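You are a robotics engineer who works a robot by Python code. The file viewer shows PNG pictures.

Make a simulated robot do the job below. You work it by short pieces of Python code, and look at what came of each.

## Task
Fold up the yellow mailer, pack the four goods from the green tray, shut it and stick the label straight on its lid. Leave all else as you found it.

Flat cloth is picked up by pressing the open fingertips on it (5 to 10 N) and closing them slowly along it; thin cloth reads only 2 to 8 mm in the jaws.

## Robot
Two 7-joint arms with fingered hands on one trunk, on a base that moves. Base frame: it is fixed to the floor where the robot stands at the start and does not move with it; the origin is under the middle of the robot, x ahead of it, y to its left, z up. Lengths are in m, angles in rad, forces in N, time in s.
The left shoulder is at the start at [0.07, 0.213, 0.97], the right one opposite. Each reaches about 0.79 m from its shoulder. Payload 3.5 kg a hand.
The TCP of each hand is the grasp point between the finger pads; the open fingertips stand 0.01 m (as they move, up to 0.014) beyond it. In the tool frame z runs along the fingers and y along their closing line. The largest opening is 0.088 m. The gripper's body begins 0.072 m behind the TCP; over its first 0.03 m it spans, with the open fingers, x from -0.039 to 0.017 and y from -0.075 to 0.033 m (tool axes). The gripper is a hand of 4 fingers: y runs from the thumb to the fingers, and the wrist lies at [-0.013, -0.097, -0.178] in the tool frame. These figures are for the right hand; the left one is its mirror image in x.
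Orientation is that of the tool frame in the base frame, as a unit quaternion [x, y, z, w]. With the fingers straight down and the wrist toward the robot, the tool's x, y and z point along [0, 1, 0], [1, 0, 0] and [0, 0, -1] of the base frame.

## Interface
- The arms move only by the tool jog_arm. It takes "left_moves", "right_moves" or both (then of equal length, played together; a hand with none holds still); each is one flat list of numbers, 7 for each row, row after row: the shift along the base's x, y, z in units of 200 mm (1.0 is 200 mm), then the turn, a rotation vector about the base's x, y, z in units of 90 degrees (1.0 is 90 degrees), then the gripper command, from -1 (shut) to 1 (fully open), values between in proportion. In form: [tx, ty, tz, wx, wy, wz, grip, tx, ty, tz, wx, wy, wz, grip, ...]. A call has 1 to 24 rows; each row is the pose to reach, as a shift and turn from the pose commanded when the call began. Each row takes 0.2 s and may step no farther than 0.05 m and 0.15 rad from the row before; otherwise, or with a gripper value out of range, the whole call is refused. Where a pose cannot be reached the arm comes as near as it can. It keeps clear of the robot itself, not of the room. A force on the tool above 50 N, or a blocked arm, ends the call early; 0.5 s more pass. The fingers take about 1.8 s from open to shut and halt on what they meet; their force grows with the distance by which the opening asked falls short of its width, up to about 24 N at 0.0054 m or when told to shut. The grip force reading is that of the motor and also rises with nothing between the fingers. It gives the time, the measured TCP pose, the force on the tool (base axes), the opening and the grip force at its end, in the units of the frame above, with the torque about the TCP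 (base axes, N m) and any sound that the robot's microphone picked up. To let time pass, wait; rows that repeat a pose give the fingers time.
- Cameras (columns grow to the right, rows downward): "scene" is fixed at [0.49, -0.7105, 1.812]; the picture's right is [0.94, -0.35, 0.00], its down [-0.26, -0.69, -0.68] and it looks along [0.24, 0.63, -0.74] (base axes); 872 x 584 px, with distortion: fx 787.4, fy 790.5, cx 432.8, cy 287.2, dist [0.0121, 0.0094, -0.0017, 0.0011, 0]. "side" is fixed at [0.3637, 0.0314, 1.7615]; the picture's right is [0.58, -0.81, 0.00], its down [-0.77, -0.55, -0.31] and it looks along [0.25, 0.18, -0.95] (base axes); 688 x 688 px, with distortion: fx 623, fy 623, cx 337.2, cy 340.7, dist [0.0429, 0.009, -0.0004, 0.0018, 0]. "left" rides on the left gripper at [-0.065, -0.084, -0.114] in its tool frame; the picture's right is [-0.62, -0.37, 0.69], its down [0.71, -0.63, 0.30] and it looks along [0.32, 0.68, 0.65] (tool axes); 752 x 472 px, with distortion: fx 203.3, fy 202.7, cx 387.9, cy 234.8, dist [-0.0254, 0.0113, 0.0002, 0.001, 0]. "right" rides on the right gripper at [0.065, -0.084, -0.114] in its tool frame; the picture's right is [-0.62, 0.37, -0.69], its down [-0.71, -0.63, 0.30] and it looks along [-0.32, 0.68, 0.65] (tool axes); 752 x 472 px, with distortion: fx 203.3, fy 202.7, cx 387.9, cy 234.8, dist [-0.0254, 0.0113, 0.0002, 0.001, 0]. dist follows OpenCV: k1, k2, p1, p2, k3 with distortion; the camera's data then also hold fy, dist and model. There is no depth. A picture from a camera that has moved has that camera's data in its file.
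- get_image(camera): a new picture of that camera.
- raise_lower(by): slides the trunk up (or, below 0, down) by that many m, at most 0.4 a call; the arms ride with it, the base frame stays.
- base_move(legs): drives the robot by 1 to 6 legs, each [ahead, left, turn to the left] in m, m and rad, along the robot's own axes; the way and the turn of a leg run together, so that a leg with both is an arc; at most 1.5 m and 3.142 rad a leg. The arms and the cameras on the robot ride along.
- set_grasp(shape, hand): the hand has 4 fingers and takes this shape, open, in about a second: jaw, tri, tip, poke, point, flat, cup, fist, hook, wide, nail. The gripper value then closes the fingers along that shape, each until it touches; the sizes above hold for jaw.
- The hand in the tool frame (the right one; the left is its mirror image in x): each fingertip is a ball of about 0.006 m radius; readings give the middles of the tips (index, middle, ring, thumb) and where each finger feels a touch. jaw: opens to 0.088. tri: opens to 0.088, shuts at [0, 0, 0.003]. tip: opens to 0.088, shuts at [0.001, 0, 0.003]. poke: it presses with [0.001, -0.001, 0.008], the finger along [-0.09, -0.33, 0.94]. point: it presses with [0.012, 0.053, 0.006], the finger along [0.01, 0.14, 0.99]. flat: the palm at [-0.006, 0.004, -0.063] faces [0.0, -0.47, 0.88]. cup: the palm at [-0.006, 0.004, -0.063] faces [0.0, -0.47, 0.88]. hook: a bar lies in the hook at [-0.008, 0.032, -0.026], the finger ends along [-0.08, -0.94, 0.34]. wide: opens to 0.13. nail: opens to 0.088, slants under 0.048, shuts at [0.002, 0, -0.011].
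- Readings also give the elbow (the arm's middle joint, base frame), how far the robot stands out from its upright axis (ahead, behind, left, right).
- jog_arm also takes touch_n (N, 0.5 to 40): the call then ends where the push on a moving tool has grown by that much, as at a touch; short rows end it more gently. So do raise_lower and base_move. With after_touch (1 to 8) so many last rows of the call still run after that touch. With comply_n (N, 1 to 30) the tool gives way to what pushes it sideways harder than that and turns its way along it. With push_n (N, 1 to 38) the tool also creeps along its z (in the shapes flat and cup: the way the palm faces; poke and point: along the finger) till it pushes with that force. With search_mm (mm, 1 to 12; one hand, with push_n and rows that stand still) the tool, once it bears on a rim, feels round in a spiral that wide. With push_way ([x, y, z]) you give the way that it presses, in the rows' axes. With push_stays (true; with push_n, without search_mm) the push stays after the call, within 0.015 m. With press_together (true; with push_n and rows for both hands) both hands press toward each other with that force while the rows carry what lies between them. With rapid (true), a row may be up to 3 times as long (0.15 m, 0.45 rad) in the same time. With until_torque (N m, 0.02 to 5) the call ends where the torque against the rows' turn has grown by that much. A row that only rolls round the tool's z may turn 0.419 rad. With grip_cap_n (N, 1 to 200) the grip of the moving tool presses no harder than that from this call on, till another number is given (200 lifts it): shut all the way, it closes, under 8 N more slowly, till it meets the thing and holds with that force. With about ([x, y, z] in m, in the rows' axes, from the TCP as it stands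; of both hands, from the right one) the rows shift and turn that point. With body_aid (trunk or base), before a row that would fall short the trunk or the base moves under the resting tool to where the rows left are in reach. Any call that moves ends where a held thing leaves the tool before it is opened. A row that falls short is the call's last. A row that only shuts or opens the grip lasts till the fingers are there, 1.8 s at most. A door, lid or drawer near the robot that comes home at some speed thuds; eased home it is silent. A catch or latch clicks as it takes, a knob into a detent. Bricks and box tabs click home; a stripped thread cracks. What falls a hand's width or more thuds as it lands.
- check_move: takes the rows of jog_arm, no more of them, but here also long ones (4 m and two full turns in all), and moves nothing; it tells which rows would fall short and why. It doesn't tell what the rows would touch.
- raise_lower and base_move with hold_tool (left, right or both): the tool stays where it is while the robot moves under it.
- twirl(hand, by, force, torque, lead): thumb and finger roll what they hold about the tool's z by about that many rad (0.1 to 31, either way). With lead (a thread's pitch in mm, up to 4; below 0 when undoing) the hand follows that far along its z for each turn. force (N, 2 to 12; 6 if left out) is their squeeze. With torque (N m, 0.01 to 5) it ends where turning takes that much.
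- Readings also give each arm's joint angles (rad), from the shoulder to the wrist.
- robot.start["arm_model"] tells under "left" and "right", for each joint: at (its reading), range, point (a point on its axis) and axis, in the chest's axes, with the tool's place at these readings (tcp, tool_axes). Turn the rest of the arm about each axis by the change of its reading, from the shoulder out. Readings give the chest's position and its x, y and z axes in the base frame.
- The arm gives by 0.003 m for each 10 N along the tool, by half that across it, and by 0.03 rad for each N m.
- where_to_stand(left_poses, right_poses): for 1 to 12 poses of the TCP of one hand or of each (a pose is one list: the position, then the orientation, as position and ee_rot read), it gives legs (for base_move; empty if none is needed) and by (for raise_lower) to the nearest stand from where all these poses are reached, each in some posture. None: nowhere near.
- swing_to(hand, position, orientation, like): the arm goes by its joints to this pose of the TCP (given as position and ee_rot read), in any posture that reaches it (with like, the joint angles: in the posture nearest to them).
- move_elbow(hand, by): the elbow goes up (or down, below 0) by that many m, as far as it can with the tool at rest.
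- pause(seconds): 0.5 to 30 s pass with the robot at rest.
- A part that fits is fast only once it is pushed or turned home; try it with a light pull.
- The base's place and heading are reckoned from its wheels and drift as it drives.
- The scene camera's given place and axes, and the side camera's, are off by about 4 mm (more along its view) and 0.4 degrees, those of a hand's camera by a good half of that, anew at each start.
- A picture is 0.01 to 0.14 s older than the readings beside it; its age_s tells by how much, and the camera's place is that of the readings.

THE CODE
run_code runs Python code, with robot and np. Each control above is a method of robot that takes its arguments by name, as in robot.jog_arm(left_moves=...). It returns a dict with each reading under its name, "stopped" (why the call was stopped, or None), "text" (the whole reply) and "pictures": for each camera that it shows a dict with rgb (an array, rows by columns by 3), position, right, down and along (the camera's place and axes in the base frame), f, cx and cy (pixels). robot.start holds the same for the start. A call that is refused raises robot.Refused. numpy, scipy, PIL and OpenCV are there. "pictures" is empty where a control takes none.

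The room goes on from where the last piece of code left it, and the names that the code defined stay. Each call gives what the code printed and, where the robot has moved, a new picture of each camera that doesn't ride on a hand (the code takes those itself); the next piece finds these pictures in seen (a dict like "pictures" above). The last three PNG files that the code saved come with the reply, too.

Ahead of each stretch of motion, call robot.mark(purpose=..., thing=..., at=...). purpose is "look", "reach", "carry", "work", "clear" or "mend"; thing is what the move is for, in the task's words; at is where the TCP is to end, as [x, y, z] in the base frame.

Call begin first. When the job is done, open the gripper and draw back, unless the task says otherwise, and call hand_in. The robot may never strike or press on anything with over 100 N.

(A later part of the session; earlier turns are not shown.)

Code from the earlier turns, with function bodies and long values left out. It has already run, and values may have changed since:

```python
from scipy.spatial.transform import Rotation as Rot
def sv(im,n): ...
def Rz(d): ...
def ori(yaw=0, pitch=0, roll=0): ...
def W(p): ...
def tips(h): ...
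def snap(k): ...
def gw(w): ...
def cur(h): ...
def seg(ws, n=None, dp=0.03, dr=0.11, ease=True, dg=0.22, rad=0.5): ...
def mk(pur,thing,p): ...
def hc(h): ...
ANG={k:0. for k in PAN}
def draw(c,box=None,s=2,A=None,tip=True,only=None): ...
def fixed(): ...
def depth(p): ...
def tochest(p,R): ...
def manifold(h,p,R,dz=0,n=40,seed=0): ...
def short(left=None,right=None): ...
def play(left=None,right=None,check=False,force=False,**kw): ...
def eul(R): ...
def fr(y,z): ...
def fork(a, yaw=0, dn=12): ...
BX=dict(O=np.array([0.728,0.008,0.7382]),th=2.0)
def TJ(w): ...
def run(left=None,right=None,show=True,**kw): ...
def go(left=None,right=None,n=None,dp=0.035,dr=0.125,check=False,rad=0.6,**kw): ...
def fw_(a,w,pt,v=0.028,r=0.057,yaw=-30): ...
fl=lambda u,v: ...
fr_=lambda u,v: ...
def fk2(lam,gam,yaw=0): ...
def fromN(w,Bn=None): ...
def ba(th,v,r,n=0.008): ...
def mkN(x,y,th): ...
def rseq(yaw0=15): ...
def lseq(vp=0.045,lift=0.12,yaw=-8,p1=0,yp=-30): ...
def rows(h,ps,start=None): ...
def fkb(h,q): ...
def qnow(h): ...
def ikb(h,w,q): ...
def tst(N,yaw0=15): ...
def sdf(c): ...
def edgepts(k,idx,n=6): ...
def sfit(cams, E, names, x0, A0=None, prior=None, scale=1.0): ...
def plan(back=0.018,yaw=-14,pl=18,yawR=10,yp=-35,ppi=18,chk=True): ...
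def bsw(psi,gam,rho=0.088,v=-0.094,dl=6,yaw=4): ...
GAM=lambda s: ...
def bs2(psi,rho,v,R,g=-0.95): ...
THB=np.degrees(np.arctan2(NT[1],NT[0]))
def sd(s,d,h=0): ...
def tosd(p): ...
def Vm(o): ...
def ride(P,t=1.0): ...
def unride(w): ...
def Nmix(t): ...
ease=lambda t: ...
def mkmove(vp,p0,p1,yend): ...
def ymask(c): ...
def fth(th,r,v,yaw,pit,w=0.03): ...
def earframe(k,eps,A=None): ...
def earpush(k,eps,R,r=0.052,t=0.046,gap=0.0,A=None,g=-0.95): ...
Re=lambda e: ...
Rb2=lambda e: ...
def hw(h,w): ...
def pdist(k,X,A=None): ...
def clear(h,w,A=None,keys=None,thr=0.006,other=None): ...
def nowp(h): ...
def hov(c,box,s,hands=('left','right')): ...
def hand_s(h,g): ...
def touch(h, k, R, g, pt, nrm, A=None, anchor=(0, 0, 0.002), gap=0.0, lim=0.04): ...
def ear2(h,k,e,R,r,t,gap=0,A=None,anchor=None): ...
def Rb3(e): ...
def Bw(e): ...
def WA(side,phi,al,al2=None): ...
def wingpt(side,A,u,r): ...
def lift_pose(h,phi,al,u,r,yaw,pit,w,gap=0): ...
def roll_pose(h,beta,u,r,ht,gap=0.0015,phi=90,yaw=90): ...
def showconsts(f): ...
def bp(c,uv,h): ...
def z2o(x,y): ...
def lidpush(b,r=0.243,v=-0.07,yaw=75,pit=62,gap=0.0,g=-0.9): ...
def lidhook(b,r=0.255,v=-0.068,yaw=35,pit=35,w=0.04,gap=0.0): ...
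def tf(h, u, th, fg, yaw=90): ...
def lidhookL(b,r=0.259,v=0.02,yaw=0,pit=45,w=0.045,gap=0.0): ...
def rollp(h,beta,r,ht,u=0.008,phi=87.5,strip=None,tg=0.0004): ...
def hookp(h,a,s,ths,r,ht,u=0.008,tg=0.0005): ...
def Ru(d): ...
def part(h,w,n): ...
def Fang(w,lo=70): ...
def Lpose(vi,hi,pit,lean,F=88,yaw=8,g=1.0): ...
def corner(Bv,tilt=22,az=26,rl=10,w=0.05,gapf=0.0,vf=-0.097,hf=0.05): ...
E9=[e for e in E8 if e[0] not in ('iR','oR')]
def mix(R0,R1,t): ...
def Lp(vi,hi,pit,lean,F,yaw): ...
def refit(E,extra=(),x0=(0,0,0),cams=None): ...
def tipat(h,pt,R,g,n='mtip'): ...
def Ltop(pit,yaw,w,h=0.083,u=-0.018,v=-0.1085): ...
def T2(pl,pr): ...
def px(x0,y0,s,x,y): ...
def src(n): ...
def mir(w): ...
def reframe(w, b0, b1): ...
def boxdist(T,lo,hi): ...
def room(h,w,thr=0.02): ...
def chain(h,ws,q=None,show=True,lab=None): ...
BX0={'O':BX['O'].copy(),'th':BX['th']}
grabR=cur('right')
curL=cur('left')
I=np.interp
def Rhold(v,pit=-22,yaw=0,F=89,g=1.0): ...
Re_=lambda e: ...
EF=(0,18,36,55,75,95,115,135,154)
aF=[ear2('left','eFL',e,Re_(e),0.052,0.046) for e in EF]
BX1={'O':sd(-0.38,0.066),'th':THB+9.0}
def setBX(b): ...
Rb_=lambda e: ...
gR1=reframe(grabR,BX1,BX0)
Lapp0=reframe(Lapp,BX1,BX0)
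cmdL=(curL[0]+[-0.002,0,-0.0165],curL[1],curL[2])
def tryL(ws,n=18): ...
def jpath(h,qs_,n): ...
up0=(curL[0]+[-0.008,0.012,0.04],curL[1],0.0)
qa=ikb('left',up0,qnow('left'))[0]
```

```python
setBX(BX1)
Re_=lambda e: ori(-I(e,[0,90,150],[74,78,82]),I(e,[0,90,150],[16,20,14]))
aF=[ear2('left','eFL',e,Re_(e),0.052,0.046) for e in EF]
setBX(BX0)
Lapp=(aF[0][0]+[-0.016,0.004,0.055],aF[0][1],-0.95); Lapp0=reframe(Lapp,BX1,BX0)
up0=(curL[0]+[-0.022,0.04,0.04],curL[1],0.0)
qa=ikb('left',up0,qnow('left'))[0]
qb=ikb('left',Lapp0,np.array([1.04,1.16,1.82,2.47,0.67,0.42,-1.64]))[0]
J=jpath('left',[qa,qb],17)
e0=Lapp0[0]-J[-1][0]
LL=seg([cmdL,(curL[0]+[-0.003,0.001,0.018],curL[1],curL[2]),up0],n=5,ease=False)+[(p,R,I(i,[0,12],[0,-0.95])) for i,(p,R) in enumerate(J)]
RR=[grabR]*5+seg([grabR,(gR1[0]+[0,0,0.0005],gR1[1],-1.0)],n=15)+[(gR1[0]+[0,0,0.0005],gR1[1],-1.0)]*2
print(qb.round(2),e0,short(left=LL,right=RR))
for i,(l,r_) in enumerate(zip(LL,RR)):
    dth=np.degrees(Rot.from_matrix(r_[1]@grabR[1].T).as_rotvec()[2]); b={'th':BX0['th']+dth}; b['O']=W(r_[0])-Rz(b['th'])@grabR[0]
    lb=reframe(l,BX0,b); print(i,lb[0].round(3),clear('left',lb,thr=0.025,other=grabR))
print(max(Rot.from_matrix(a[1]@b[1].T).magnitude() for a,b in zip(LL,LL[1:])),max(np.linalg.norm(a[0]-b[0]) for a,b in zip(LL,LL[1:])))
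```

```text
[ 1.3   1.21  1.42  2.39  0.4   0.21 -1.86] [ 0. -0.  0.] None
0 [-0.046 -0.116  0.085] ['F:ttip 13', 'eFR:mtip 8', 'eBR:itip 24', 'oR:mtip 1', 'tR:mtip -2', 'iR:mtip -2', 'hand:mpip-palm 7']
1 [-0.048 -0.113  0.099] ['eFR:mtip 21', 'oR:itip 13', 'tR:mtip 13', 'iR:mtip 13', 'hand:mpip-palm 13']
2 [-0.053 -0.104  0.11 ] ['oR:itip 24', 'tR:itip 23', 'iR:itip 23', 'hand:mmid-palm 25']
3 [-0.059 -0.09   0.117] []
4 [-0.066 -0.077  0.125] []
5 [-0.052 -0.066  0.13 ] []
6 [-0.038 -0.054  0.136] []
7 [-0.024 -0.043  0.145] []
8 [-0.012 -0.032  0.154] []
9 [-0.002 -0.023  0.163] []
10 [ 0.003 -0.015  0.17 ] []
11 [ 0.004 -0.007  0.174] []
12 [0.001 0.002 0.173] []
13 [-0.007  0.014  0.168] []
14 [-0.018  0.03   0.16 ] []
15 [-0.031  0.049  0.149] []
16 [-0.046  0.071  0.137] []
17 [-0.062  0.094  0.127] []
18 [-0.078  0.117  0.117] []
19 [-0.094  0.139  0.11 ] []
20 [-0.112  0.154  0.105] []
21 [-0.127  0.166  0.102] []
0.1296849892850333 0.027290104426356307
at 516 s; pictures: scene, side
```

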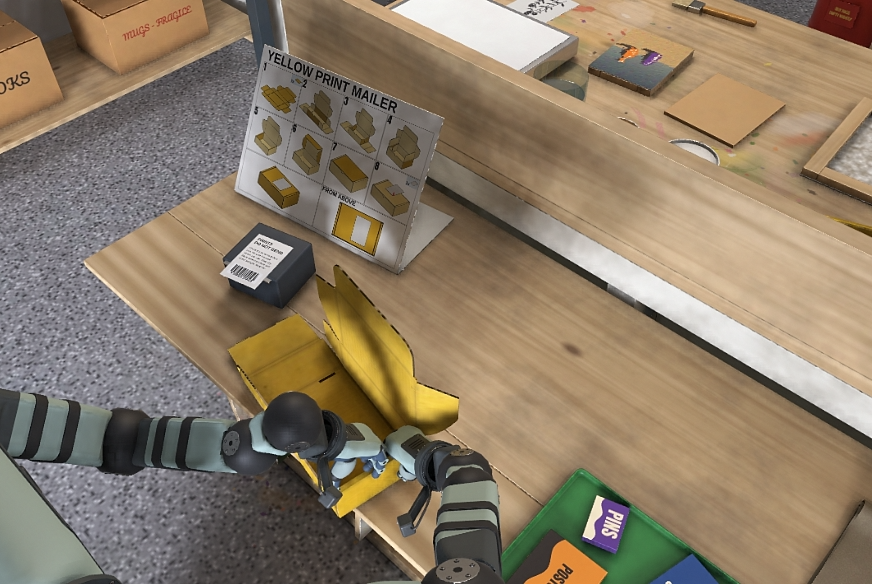

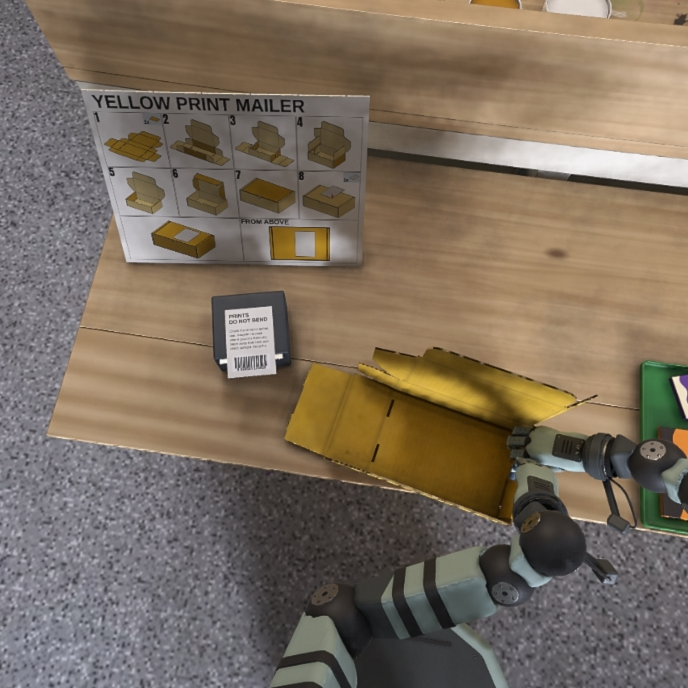

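```python
mk('carry','yellow mailer: turn it so that the left wing overhangs',gR1[0])
r=play(left=LL,right=RR,start={'left':cmdL},force=True,grip_cap_n=20)
setBX(BX1); cs=fixed(); ANG.update(B=89,F=85)
x=refit(E9,('B',),(0,0,0)); print(tosd(BX['O']),BX['th']-THB)
print(tips('right'),tips('left'))
sv(draw(cs['side'],(300,330,688,600),2.6),'a.png')
sv(draw(cs['scene'],(220,250,560,584),2.8),'b.png')
cl=snap('left'); cr=snap('right'); sv(np.vstack([draw(cl,None,1.3),draw(cr,None,1.3)]),'c.png')
```

```text
t 518.2 stopped: None
  l box [-0.065 -0.08   0.124] F [-0.4 -0.2  0.4] w 0.0445 gf 0.1 q [0.501, -0.103, 2.4, 1.934, -0.049, 2.012, -2.587]
  r box [ 0.029 -0.109  0.028] F [-1.4  0.5  1.4] w 0.0087 gf 19.9 q [1.574, 0.644, 0.934, 1.489, 0.124, -0.435, -1.897]
  | left hand out of reach, approached as far as the arm can: row 5 (row 5: joint 6 at its end (1 is at the shoulder); short by 0.007 m and 0.0 rad)
  | right_touch: [[0.0028, 0.0071, 0.002], [-0.0092, 0.0052, 0.001], [-0.0229, 0.0047, -0.0017], [0.0008, -0.0031, 0.0016]]
{'x': -44.8, 'y': -38.7, 'yaw': -12.4, 'B': 91.8} inl 0.07
box now {'O': array([ 0.61 , -0.168,  0.738]), 'th': np.float64(23.413346680952124)}
[-0.425  0.028  0.   ] -3.4045279015150385
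[[0.046 0.026 0.027]
 [0.06  0.024 0.028]
 [0.073 0.021 0.032]
 [0.048 0.009 0.025]] [[-0.015  0.048  0.114]
 [-0.014  0.062  0.114]
 [-0.011  0.077  0.118]
 [-0.069  0.059  0.128]]
at 518 s; pictures: scene, side, a.png, b.png, c.png
```

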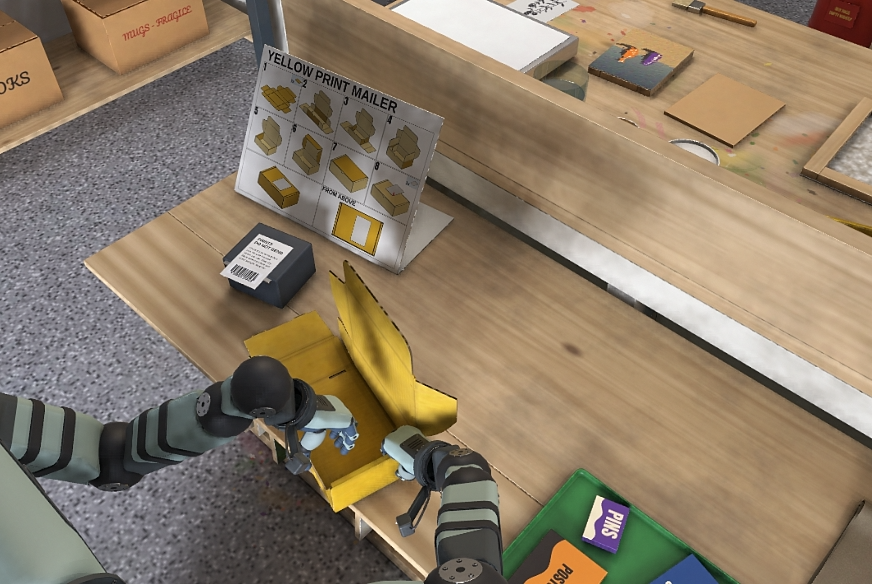

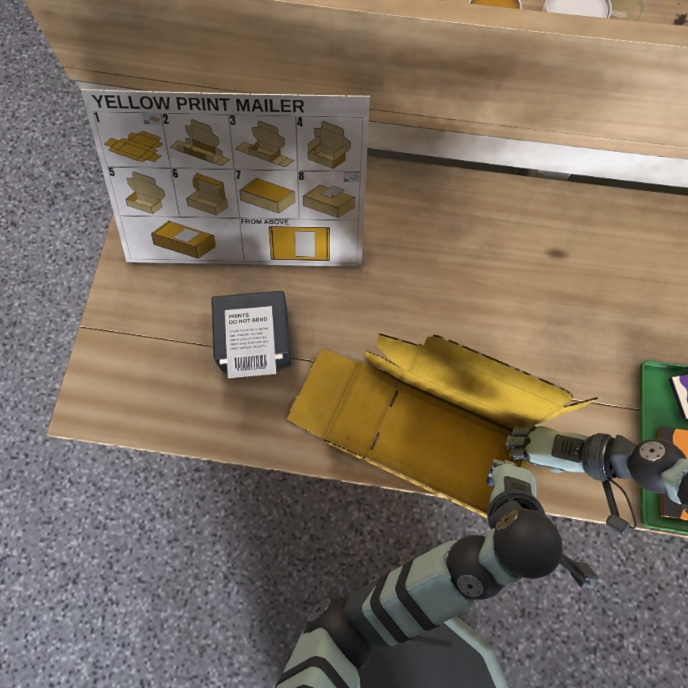

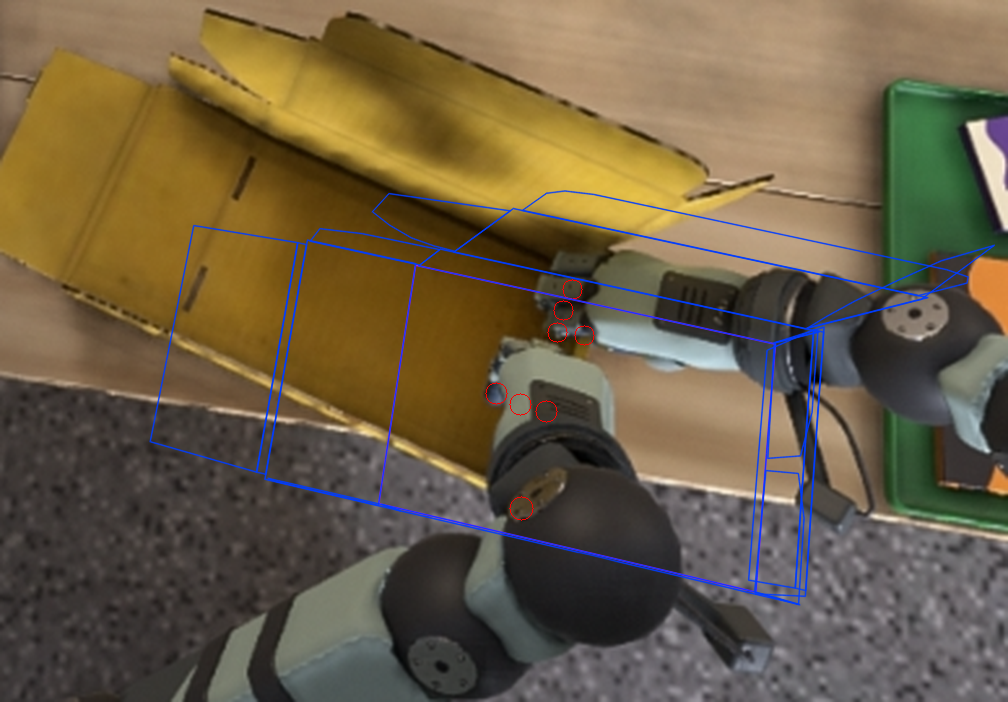

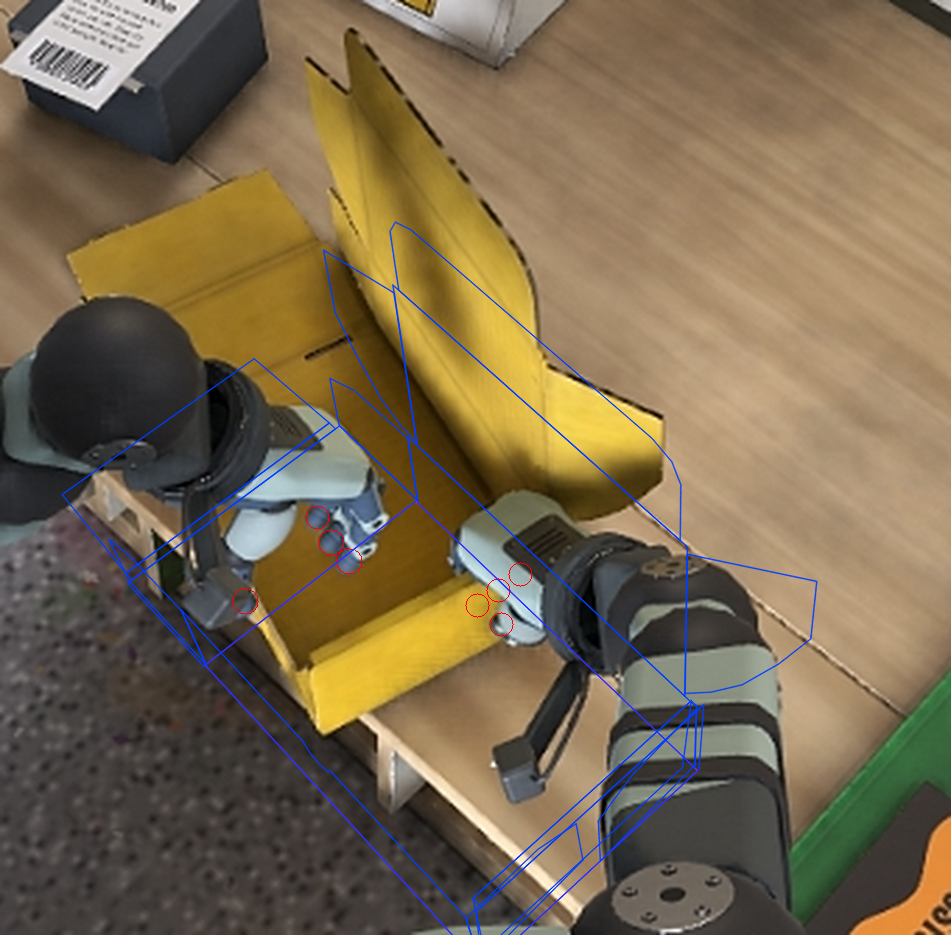

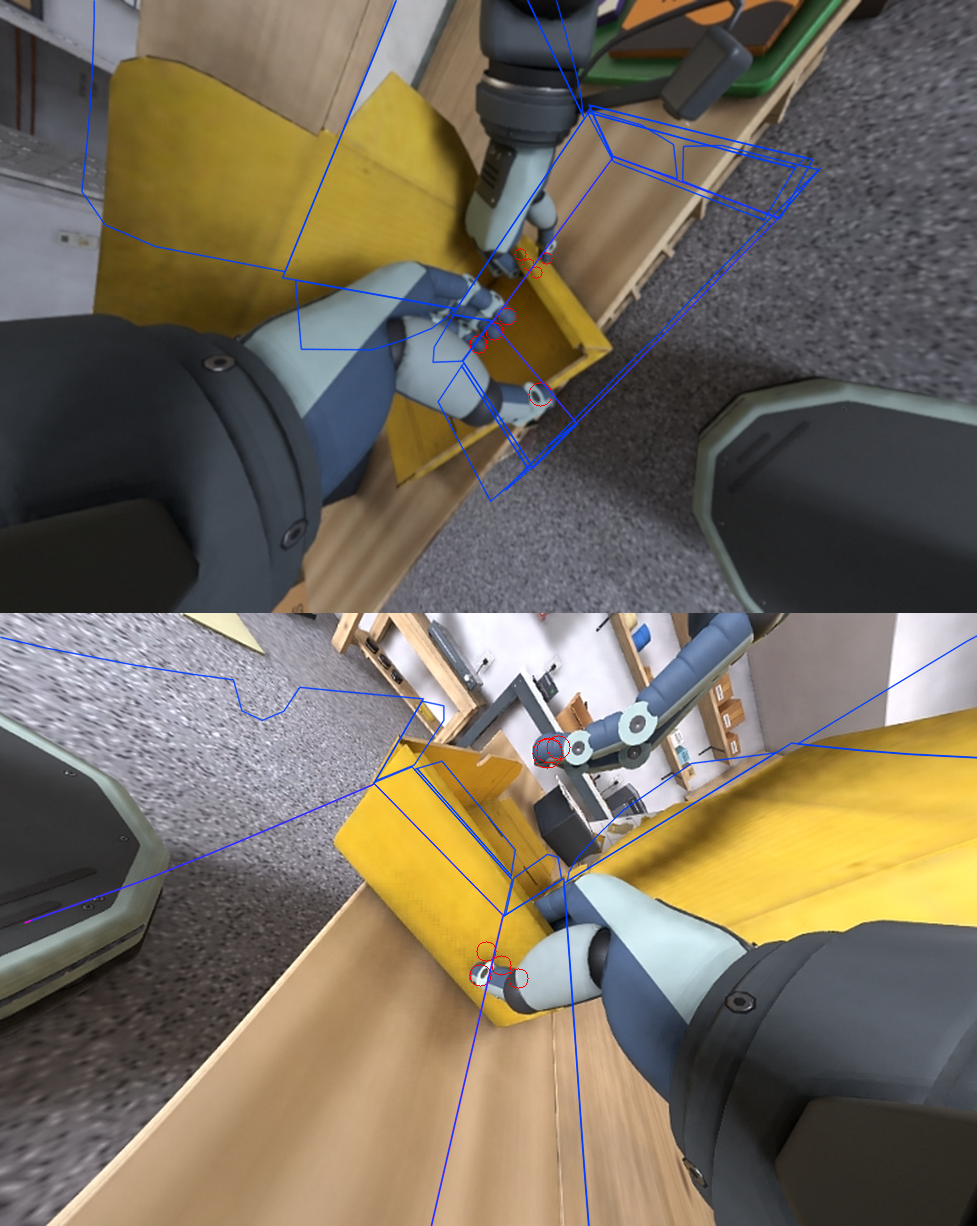

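```python
setBX(BX0); ANG.update(B=90)
c=cur('right'); piv=c[0]
dy=-5.0; off=piv-Rz(dy)@piv
x=refit(E9,('B',),(off[0]*1000,off[1]*1000,dy)); print(tosd(BX['O']),BX['th']-THB)
BX0={'O':BX['O'].copy(),'th':BX['th']}
sv(draw(cs['side'],(260,310,620,560),2.7),'a.png'); sv(draw(cs['scene'],(200,230,500,560),3),'b.png')
grabR=cur('right'); curL=cur('left'); print(grabR[0],eul(grabR[1]),tips('right'))
Lapp0=reframe(Lapp,BX1,BX0); gR1=reframe(grabR,BX1,BX0)
qa=qnow('left'); qb=ikb('left',Lapp0,np.array([1.04,1.16,1.82,2.47,0.67,0.42,-1.64]))[0]
J=jpath('left',[qa,qb],18); o0=curL[0]-fkb('left',qa)[0]; print(o0)
LL=[(p+o0*(1-i/17),R,I(i,[0,12],[0,-0.95])) for i,(p,R) in enumerate(J)]
RR=seg([grabR,(gR1[0]+[0,0,0.0005],gR1[1],-1.0)],n=17)+[(gR1[0]+[0,0,0.0005],gR1[1],-1.0)]
print(short(left=LL,right=RR))
for i,(l,r_) in enumerate(zip(LL,RR)):
    dth=np.degrees(Rot.from_matrix(r_[1]@grabR[1].T).as_rotvec()[2]); b={'th':BX0['th']+dth}; b['O']=W(r_[0])-Rz(b['th'])@grabR[0]
    lb=reframe(l,BX0,b); c=clear('left',lb,thr=0.025,other=grabR)
    if c: print(i,c)
print(max(Rot.from_matrix(a[1]@b[1].T).magnitude() for a,b in zip(LL,LL[1:])),max(np.linalg.norm(a[0]-b[0]) for a,b in zip(LL,LL[1:])))
chain('right',[gR1])
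```

```text
{'x': 9.7, 'y': 6.7, 'yaw': -5.0, 'B': 91.1} inl 0.71
box now {'O': array([ 0.598, -0.029,  0.738]), 'th': np.float64(10.808579501532588)}
[-0.296  0.08   0.   ] -16.009295080934574
[ 0.03  -0.113  0.028] [96.4 13.  -0. ] [[ 0.025 -0.103  0.027]
 [ 0.039 -0.102  0.028]
 [ 0.053 -0.102  0.032]
 [ 0.031 -0.119  0.025]]
[ 0.001 -0.     0.   ]
None
0.1252863058974849 0.025941304658468237
   0 [ 0.085 -0.175  0.028] [121.4  13.   -0. ] [ 1.49  0.41  0.64  0.77 -0.32 -1.23 -1.84] [0. 0.]
at 518 s; pictures: scene, side, a.png, b.png
```

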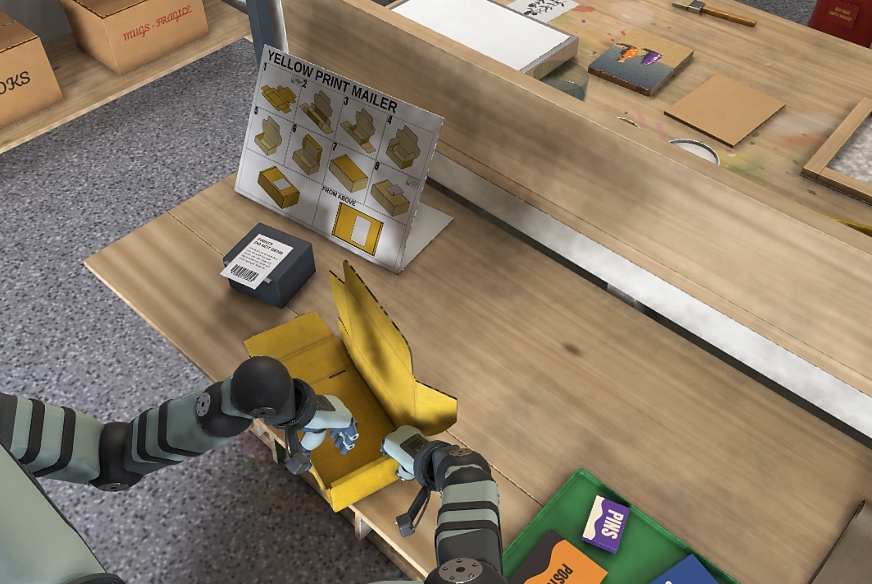

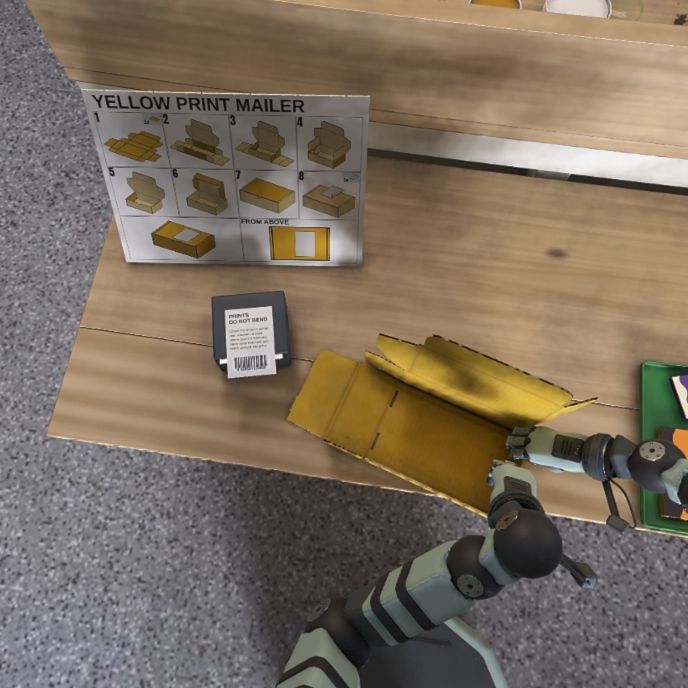

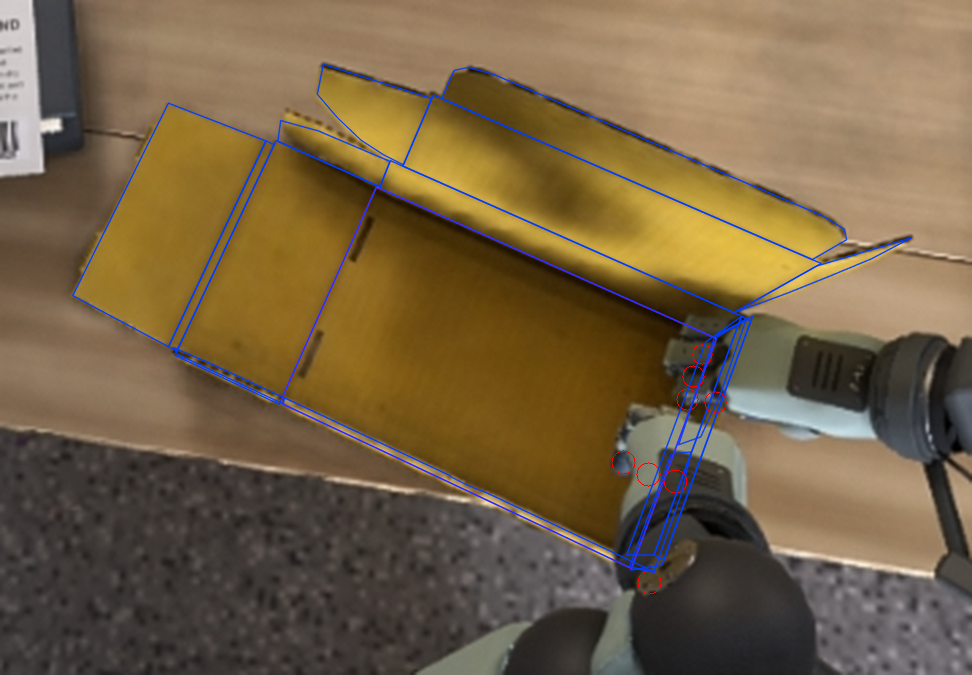

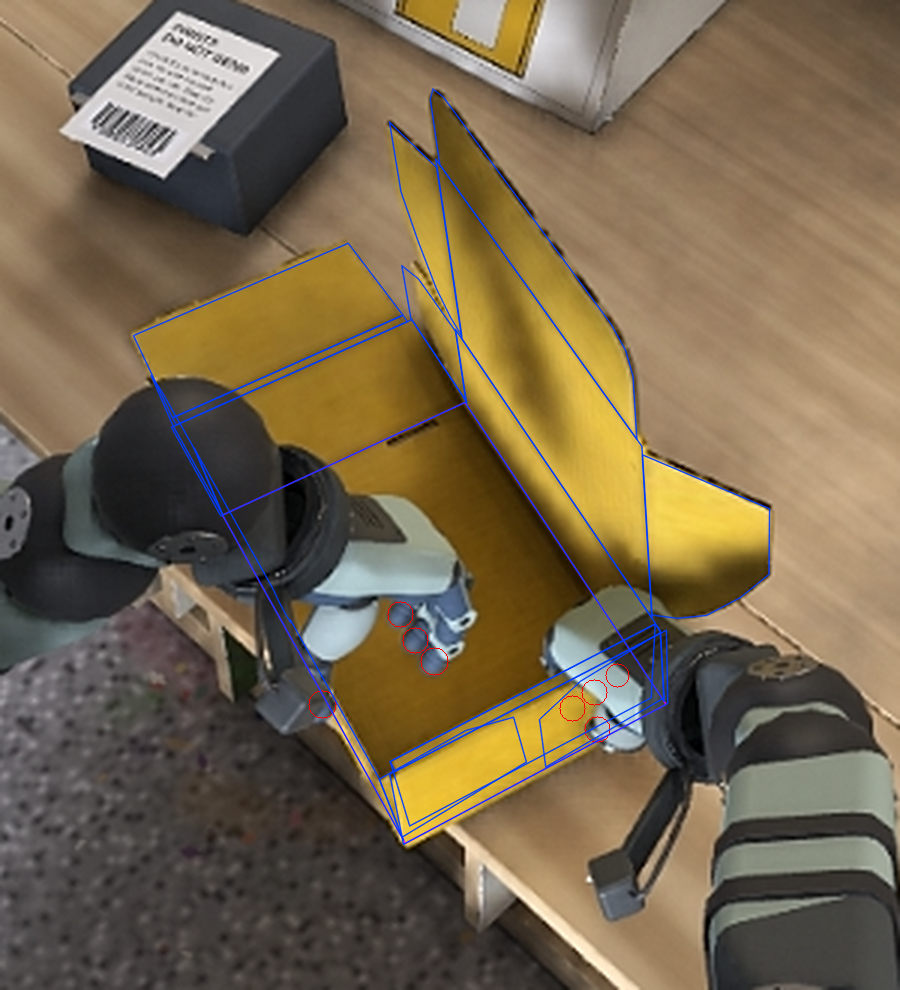

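```python
mk('carry','yellow mailer: turn it so that the left wing overhangs',gR1[0])
r=play(left=LL,right=RR)
cs=fixed(); ANG.update(eBL=-6)
ok='out of reach' not in r['text'] and not r['stopped']
if ok:
    setBX(BX1); x=refit(E9,('B',),(0,0,-1)); print(tosd(BX['O']),BX['th']-THB)
print(tips('right'),tips('left'))
sv(draw(cs['side'],(300,330,688,600),2.6),'a.png')
sv(draw(cs['scene'],(220,250,560,584),2.8),'b.png')
cl=snap('left'); cr=snap('right'); sv(np.vstack([draw(cl,None,1.3),draw(cr,None,1.3)]),'c.png')
```

```text
t 523.0 stopped: None
  l box [-0.177  0.013  0.1  ] F [ 0.1 -0.   0.5] w 0.001 gf 0.0 q [0.709, 1.175, 2.129, 2.403, 0.658, 0.241, -1.887]
  r box [ 0.087 -0.175  0.029] F [-0.   0.4 -0.6] w 0.0072 gf 20.6 q [1.508, 0.421, 0.764, 0.803, 0.049, -1.227, -2.136]
  | right_touch: [[0.0018, 0.0072, 0.0019], [-0.0072, 0.0058, 0.0014], [-0.0223, 0.0029, -0.0019], [-0.0009, -0.0036, 0.0025]]
{'x': 13.3, 'y': 1.0, 'yaw': -5.7, 'B': 91.1} inl 0.76
box now {'O': array([ 0.634, -0.102,  0.738]), 'th': np.float64(30.092546863271835)}
[-0.377  0.079  0.   ] 3.2746722808046727
[[ 0.027 -0.103  0.029]
 [ 0.037 -0.102  0.03 ]
 [ 0.051 -0.102  0.031]
 [ 0.031 -0.12   0.027]] [[-0.159  0.143  0.098]
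 [-0.146  0.148  0.1  ]
 [-0.133  0.154  0.102]
 [-0.159  0.158  0.095]]
at 523 s; pictures: scene, side, a.png, b.png, c.png
```

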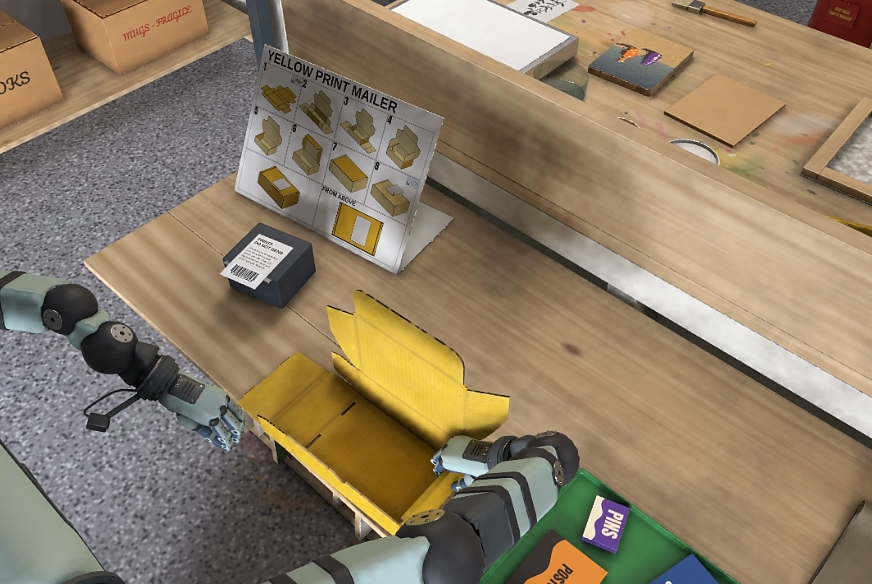

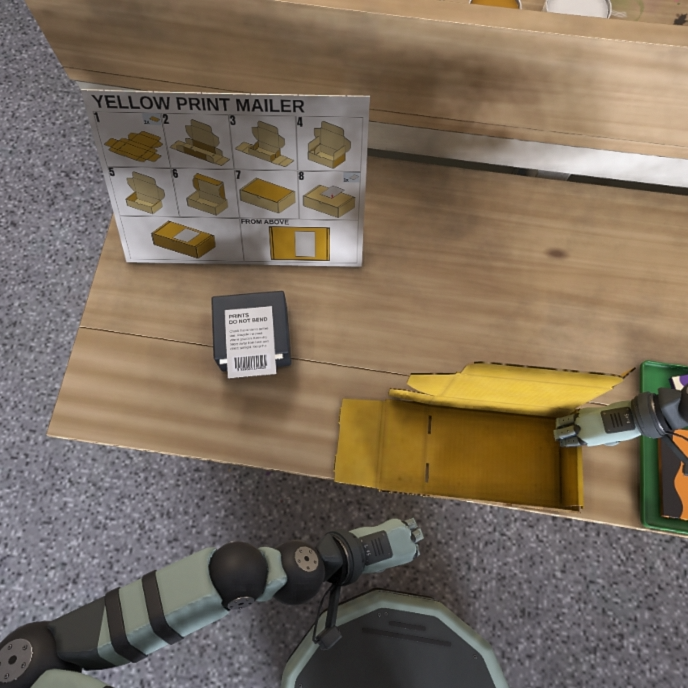

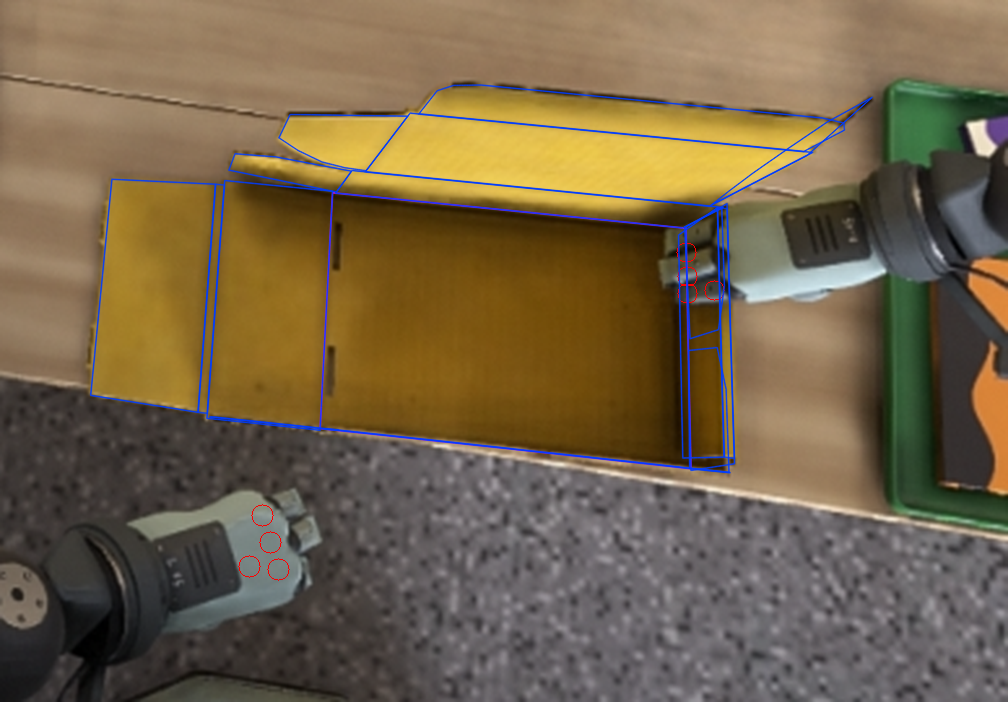

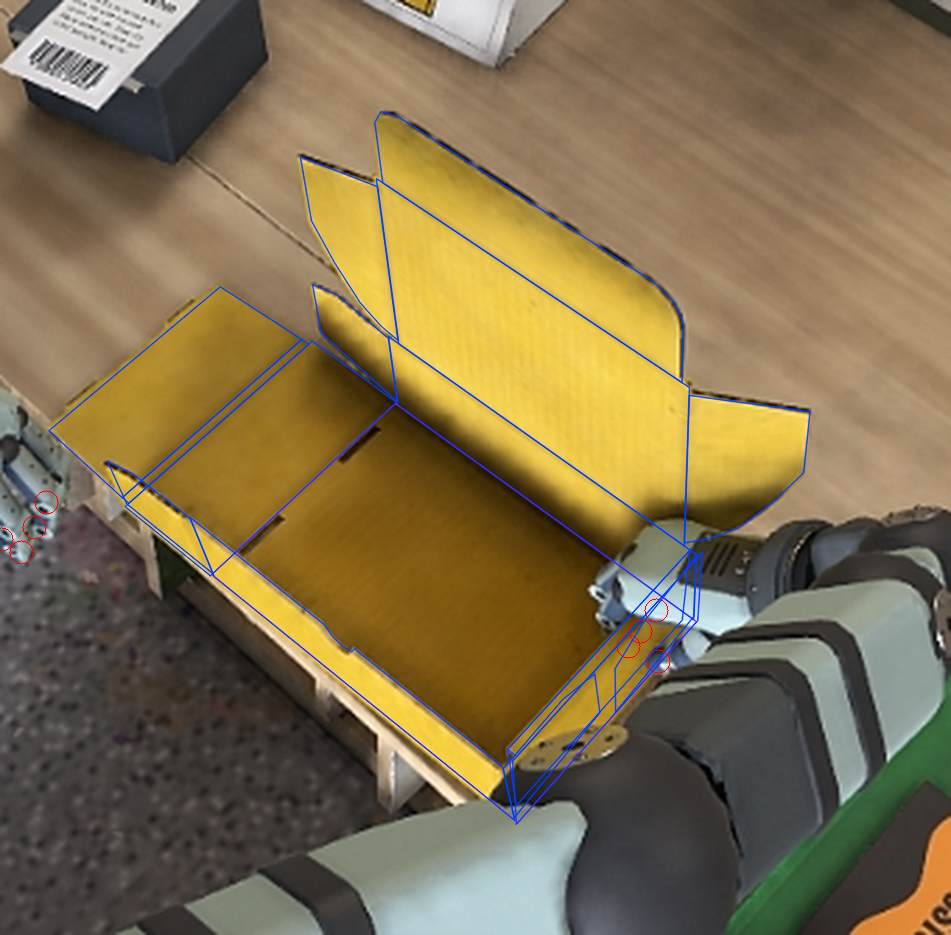

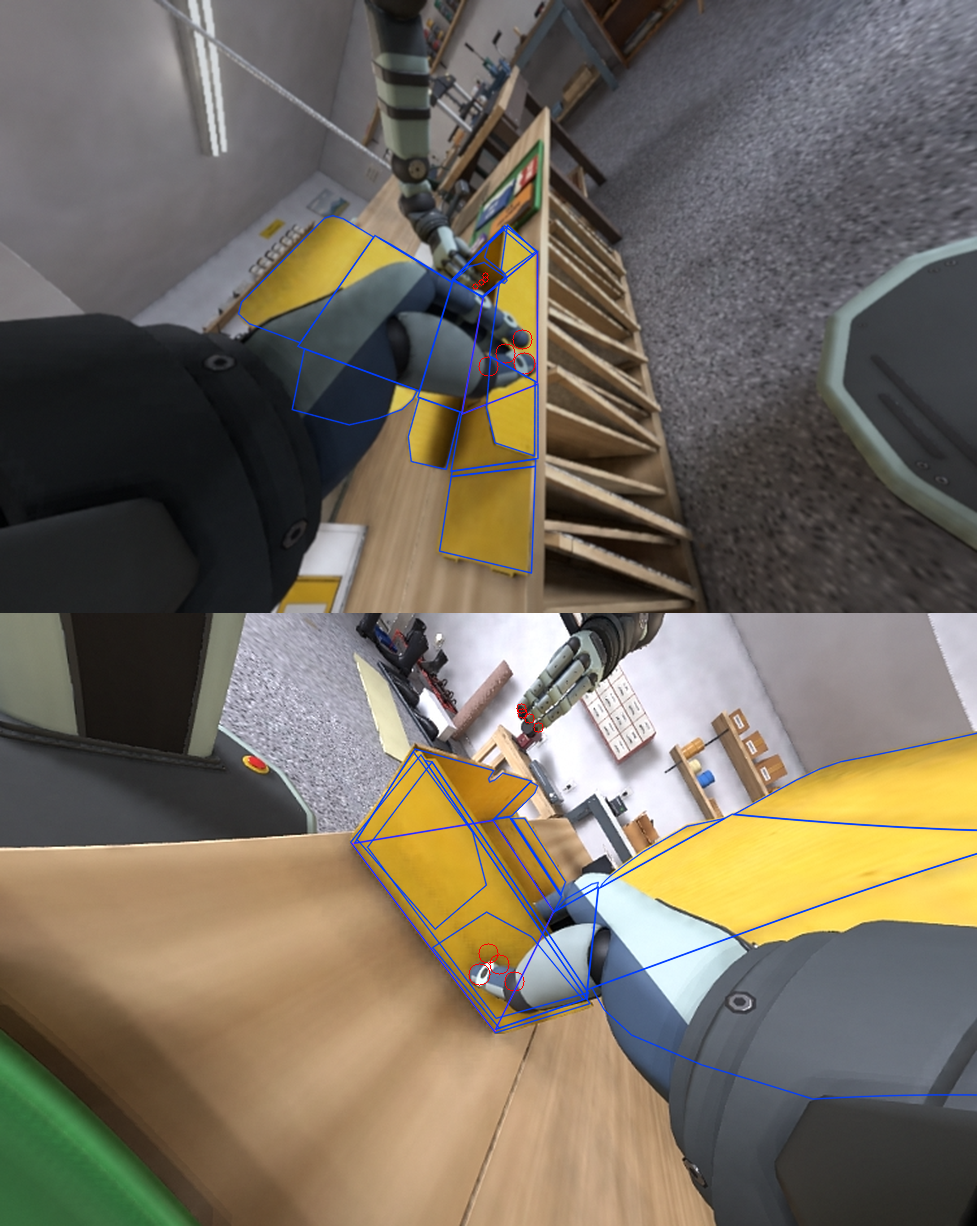

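```python
BX0={'O':BX['O'].copy(),'th':BX['th']}; BX1={'O':sd(-0.377,0.057),'th':THB+7.8}
grabR=cur('right'); gR1=reframe(grabR,BX1,BX0); print(gR1[0]-grabR[0],eul(gR1[1]))
RR=seg([grabR,gR1],n=6)
mk('carry','yellow mailer: turn it so that the left wing overhangs',gR1[0])
r=play(right=RR)
cs=fixed(); setBX(BX1); x=refit(E9,('B',),(0,0,0)); print(tosd(BX['O']),BX['th']-THB, depth(np.array([-0.046,0.231,0])))
print(tips('right'),tips('left'))
sv(draw(cs['side'],(300,330,688,600),2.6),'a.png')
```

```text
[-0.013  0.004  0.   ] [106.7  12.7   0.2]
t 524.5 stopped: None
  l box [-0.157  0.152  0.1  ] F [-0.7 -0.6  0.6] w 0.001 gf 0.0 q [0.709, 1.175, 2.129, 2.403, 0.658, 0.241, -1.887]
  r box [ 0.016 -0.109  0.031] F [-0.7 -0.2  0.5] w 0.007 gf 19.7 q [1.534, 0.421, 0.726, 0.859, 0.031, -1.241, -2.166]
  | right_touch: [[0.0013, 0.0066, 0.0014], [-0.0073, 0.0064, 0.0012], [-0.0222, 0.0033, -0.0011], [-0.0008, -0.0028, 0.0022]]
{'x': -0.7, 'y': -0.6, 'yaw': 0.5, 'B': 91.1} inl 0.79
box now {'O': array([ 0.614, -0.113,  0.738]), 'th': np.float64(35.068617200030324)}
[-0.378  0.056  0.   ] 8.250742617563162 -0.02228129194358308
[[ 0.025 -0.102  0.031]
 [ 0.036 -0.101  0.032]
 [ 0.05  -0.101  0.033]
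 [ 0.029 -0.118  0.029]] [[-0.123  0.154  0.098]
 [-0.11   0.158  0.1  ]
 [-0.096  0.162  0.102]
 [-0.123  0.169  0.095]]
at 525 s; pictures: scene, side, a.png
```

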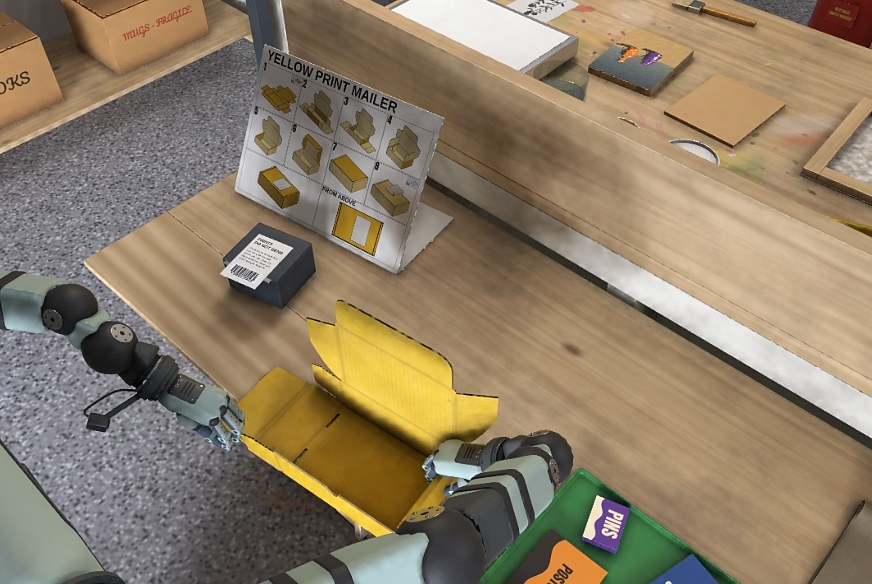

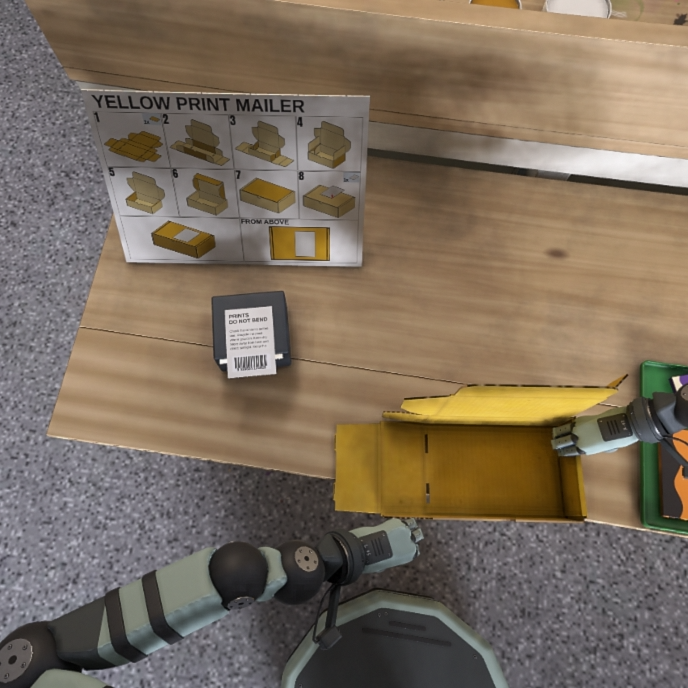

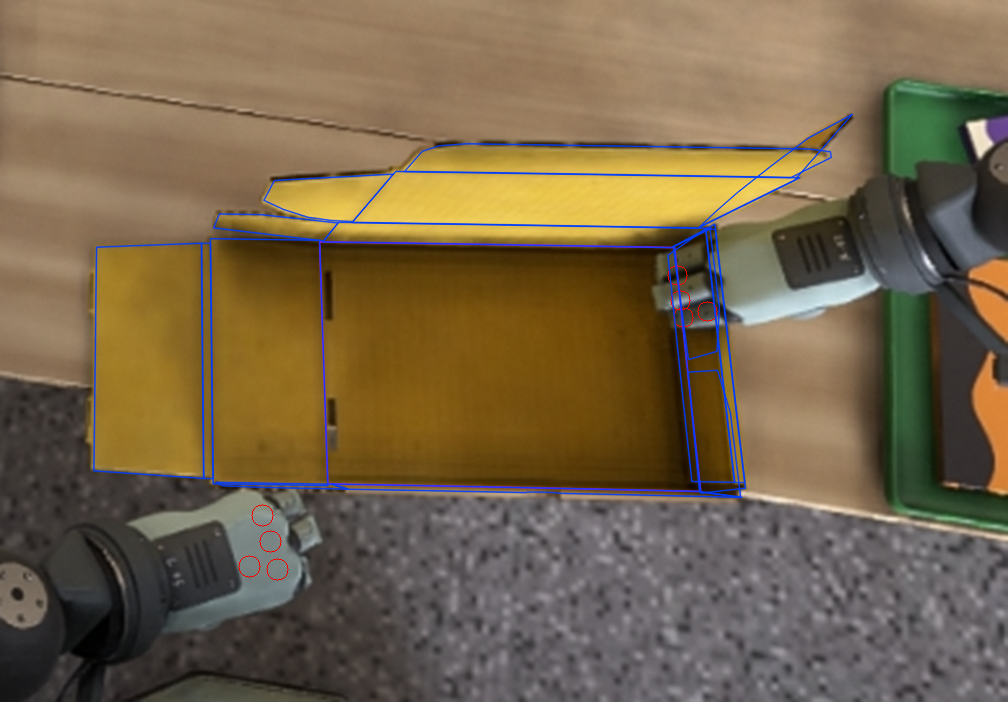

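```python
ANG.update(F=85)
c=cur('right'); g1=gw(0.034)
RH=Rhold(-0.022,-24,0,F=88)
RHp=(RH[0]+[-0.004,0,0.004],RH[1],1.0)
o=(c[0]+[-0.003,0.001,0.0],c[1],g1)
ws=[o,(c[0]+[-0.012,0.002,0.035],c[1],g1),(c[0]+[-0.022,0.006,0.072],ori(98,11),g1+0.1),(np.array([-0.02,-0.07,0.12]),ori(60,-3),0.7),(np.array([-0.05,-0.03,0.115]),ori(15,-19),1.0),(RH[0]+[-0.008,0,0.05],RH[1],1.0),RHp]
RR=[(c[0],c[1],g1)]+seg(ws,n=22)
print(max(Rot.from_matrix(a[1]@b[1].T).magnitude() for a,b in zip(RR,RR[1:])),short(right=RR))
for i,w in enumerate(RR): print(i,w[0].round(3),clear('right',w,thr=0.008,other=nowp('left')))
chain('right',RR[::4]+[RR[-1]])
```

```text
0.1315040715319961 None
0 [ 0.029 -0.112  0.031] ['lid:palm 5', 'tR:ipr1 4', 'iR:ipr1 4', 'dR:palm 5']
1 [ 0.022 -0.111  0.046] []
2 [ 0.017 -0.11   0.064] []
3 [ 0.012 -0.108  0.085] []
4 [ 0.006 -0.105  0.102] []
5 [ 0.002 -0.1    0.106] []
6 [-0.002 -0.094  0.109] []
7 [-0.006 -0.088  0.112] []
8 [-0.011 -0.082  0.114] []
9 [-0.016 -0.076  0.117] []
10 [-0.021 -0.069  0.12 ] []
11 [-0.025 -0.063  0.119] []
12 [-0.03  -0.057  0.118] []
13 [-0.035 -0.05   0.118] []
14 [-0.039 -0.044  0.117] []
15 [-0.044 -0.038  0.116] []
16 [-0.048 -0.033  0.115] []
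17 [-0.051 -0.029  0.109] []
18 [-0.054 -0.026  0.097] []
19 [-0.056 -0.023  0.085] []
20 [-0.057 -0.022  0.069] []
21 [-0.055 -0.022  0.051] []
22 [-0.054 -0.022  0.035] ['base:itip 4', 'F:tpr 3', 'bench:itip 6']
   0 [ 0.029 -0.112  0.031] [101.4  13.    0.2] [ 1.51  0.39  0.59  0.79 -0.38 -1.25 -1.83] [0. 0.]
   1 [ 0.006 -0.105  0.102] [96.9 10.6  0.1] [ 1.88  0.44  0.32  1.25 -0.54 -1.   -1.65] [0. 0.]
   2 [-0.011 -0.082  0.114] [72.9  1.7  1.1] [ 2.16  0.39  0.22  1.7  -0.31 -0.48 -1.46] [0. 0.]
   3 [-0.03  -0.057  0.118] [44.9 -8.3  1.4] [ 2.24  0.39  0.45  1.95  0.16 -0.1  -1.03] [0. 0.]
   4 [-0.048 -0.033  0.115] [ 18.1 -17.9   0.4] [ 2.15  0.32  0.75  1.97  0.66 -0.   -0.47] [0. 0.]
   5 [-0.057 -0.022  0.069] [ -0. -24.   0.] [ 1.99  0.23  0.81  1.86  0.8   0.01 -0.15] [0. 0.]
   6 [-0.054 -0.022  0.035] [ -0. -24.   0.] [ 1.89  0.22  0.8   1.8   0.79  0.06 -0.19] [0. 0.]
at 525 s; pictures: scene, side
```

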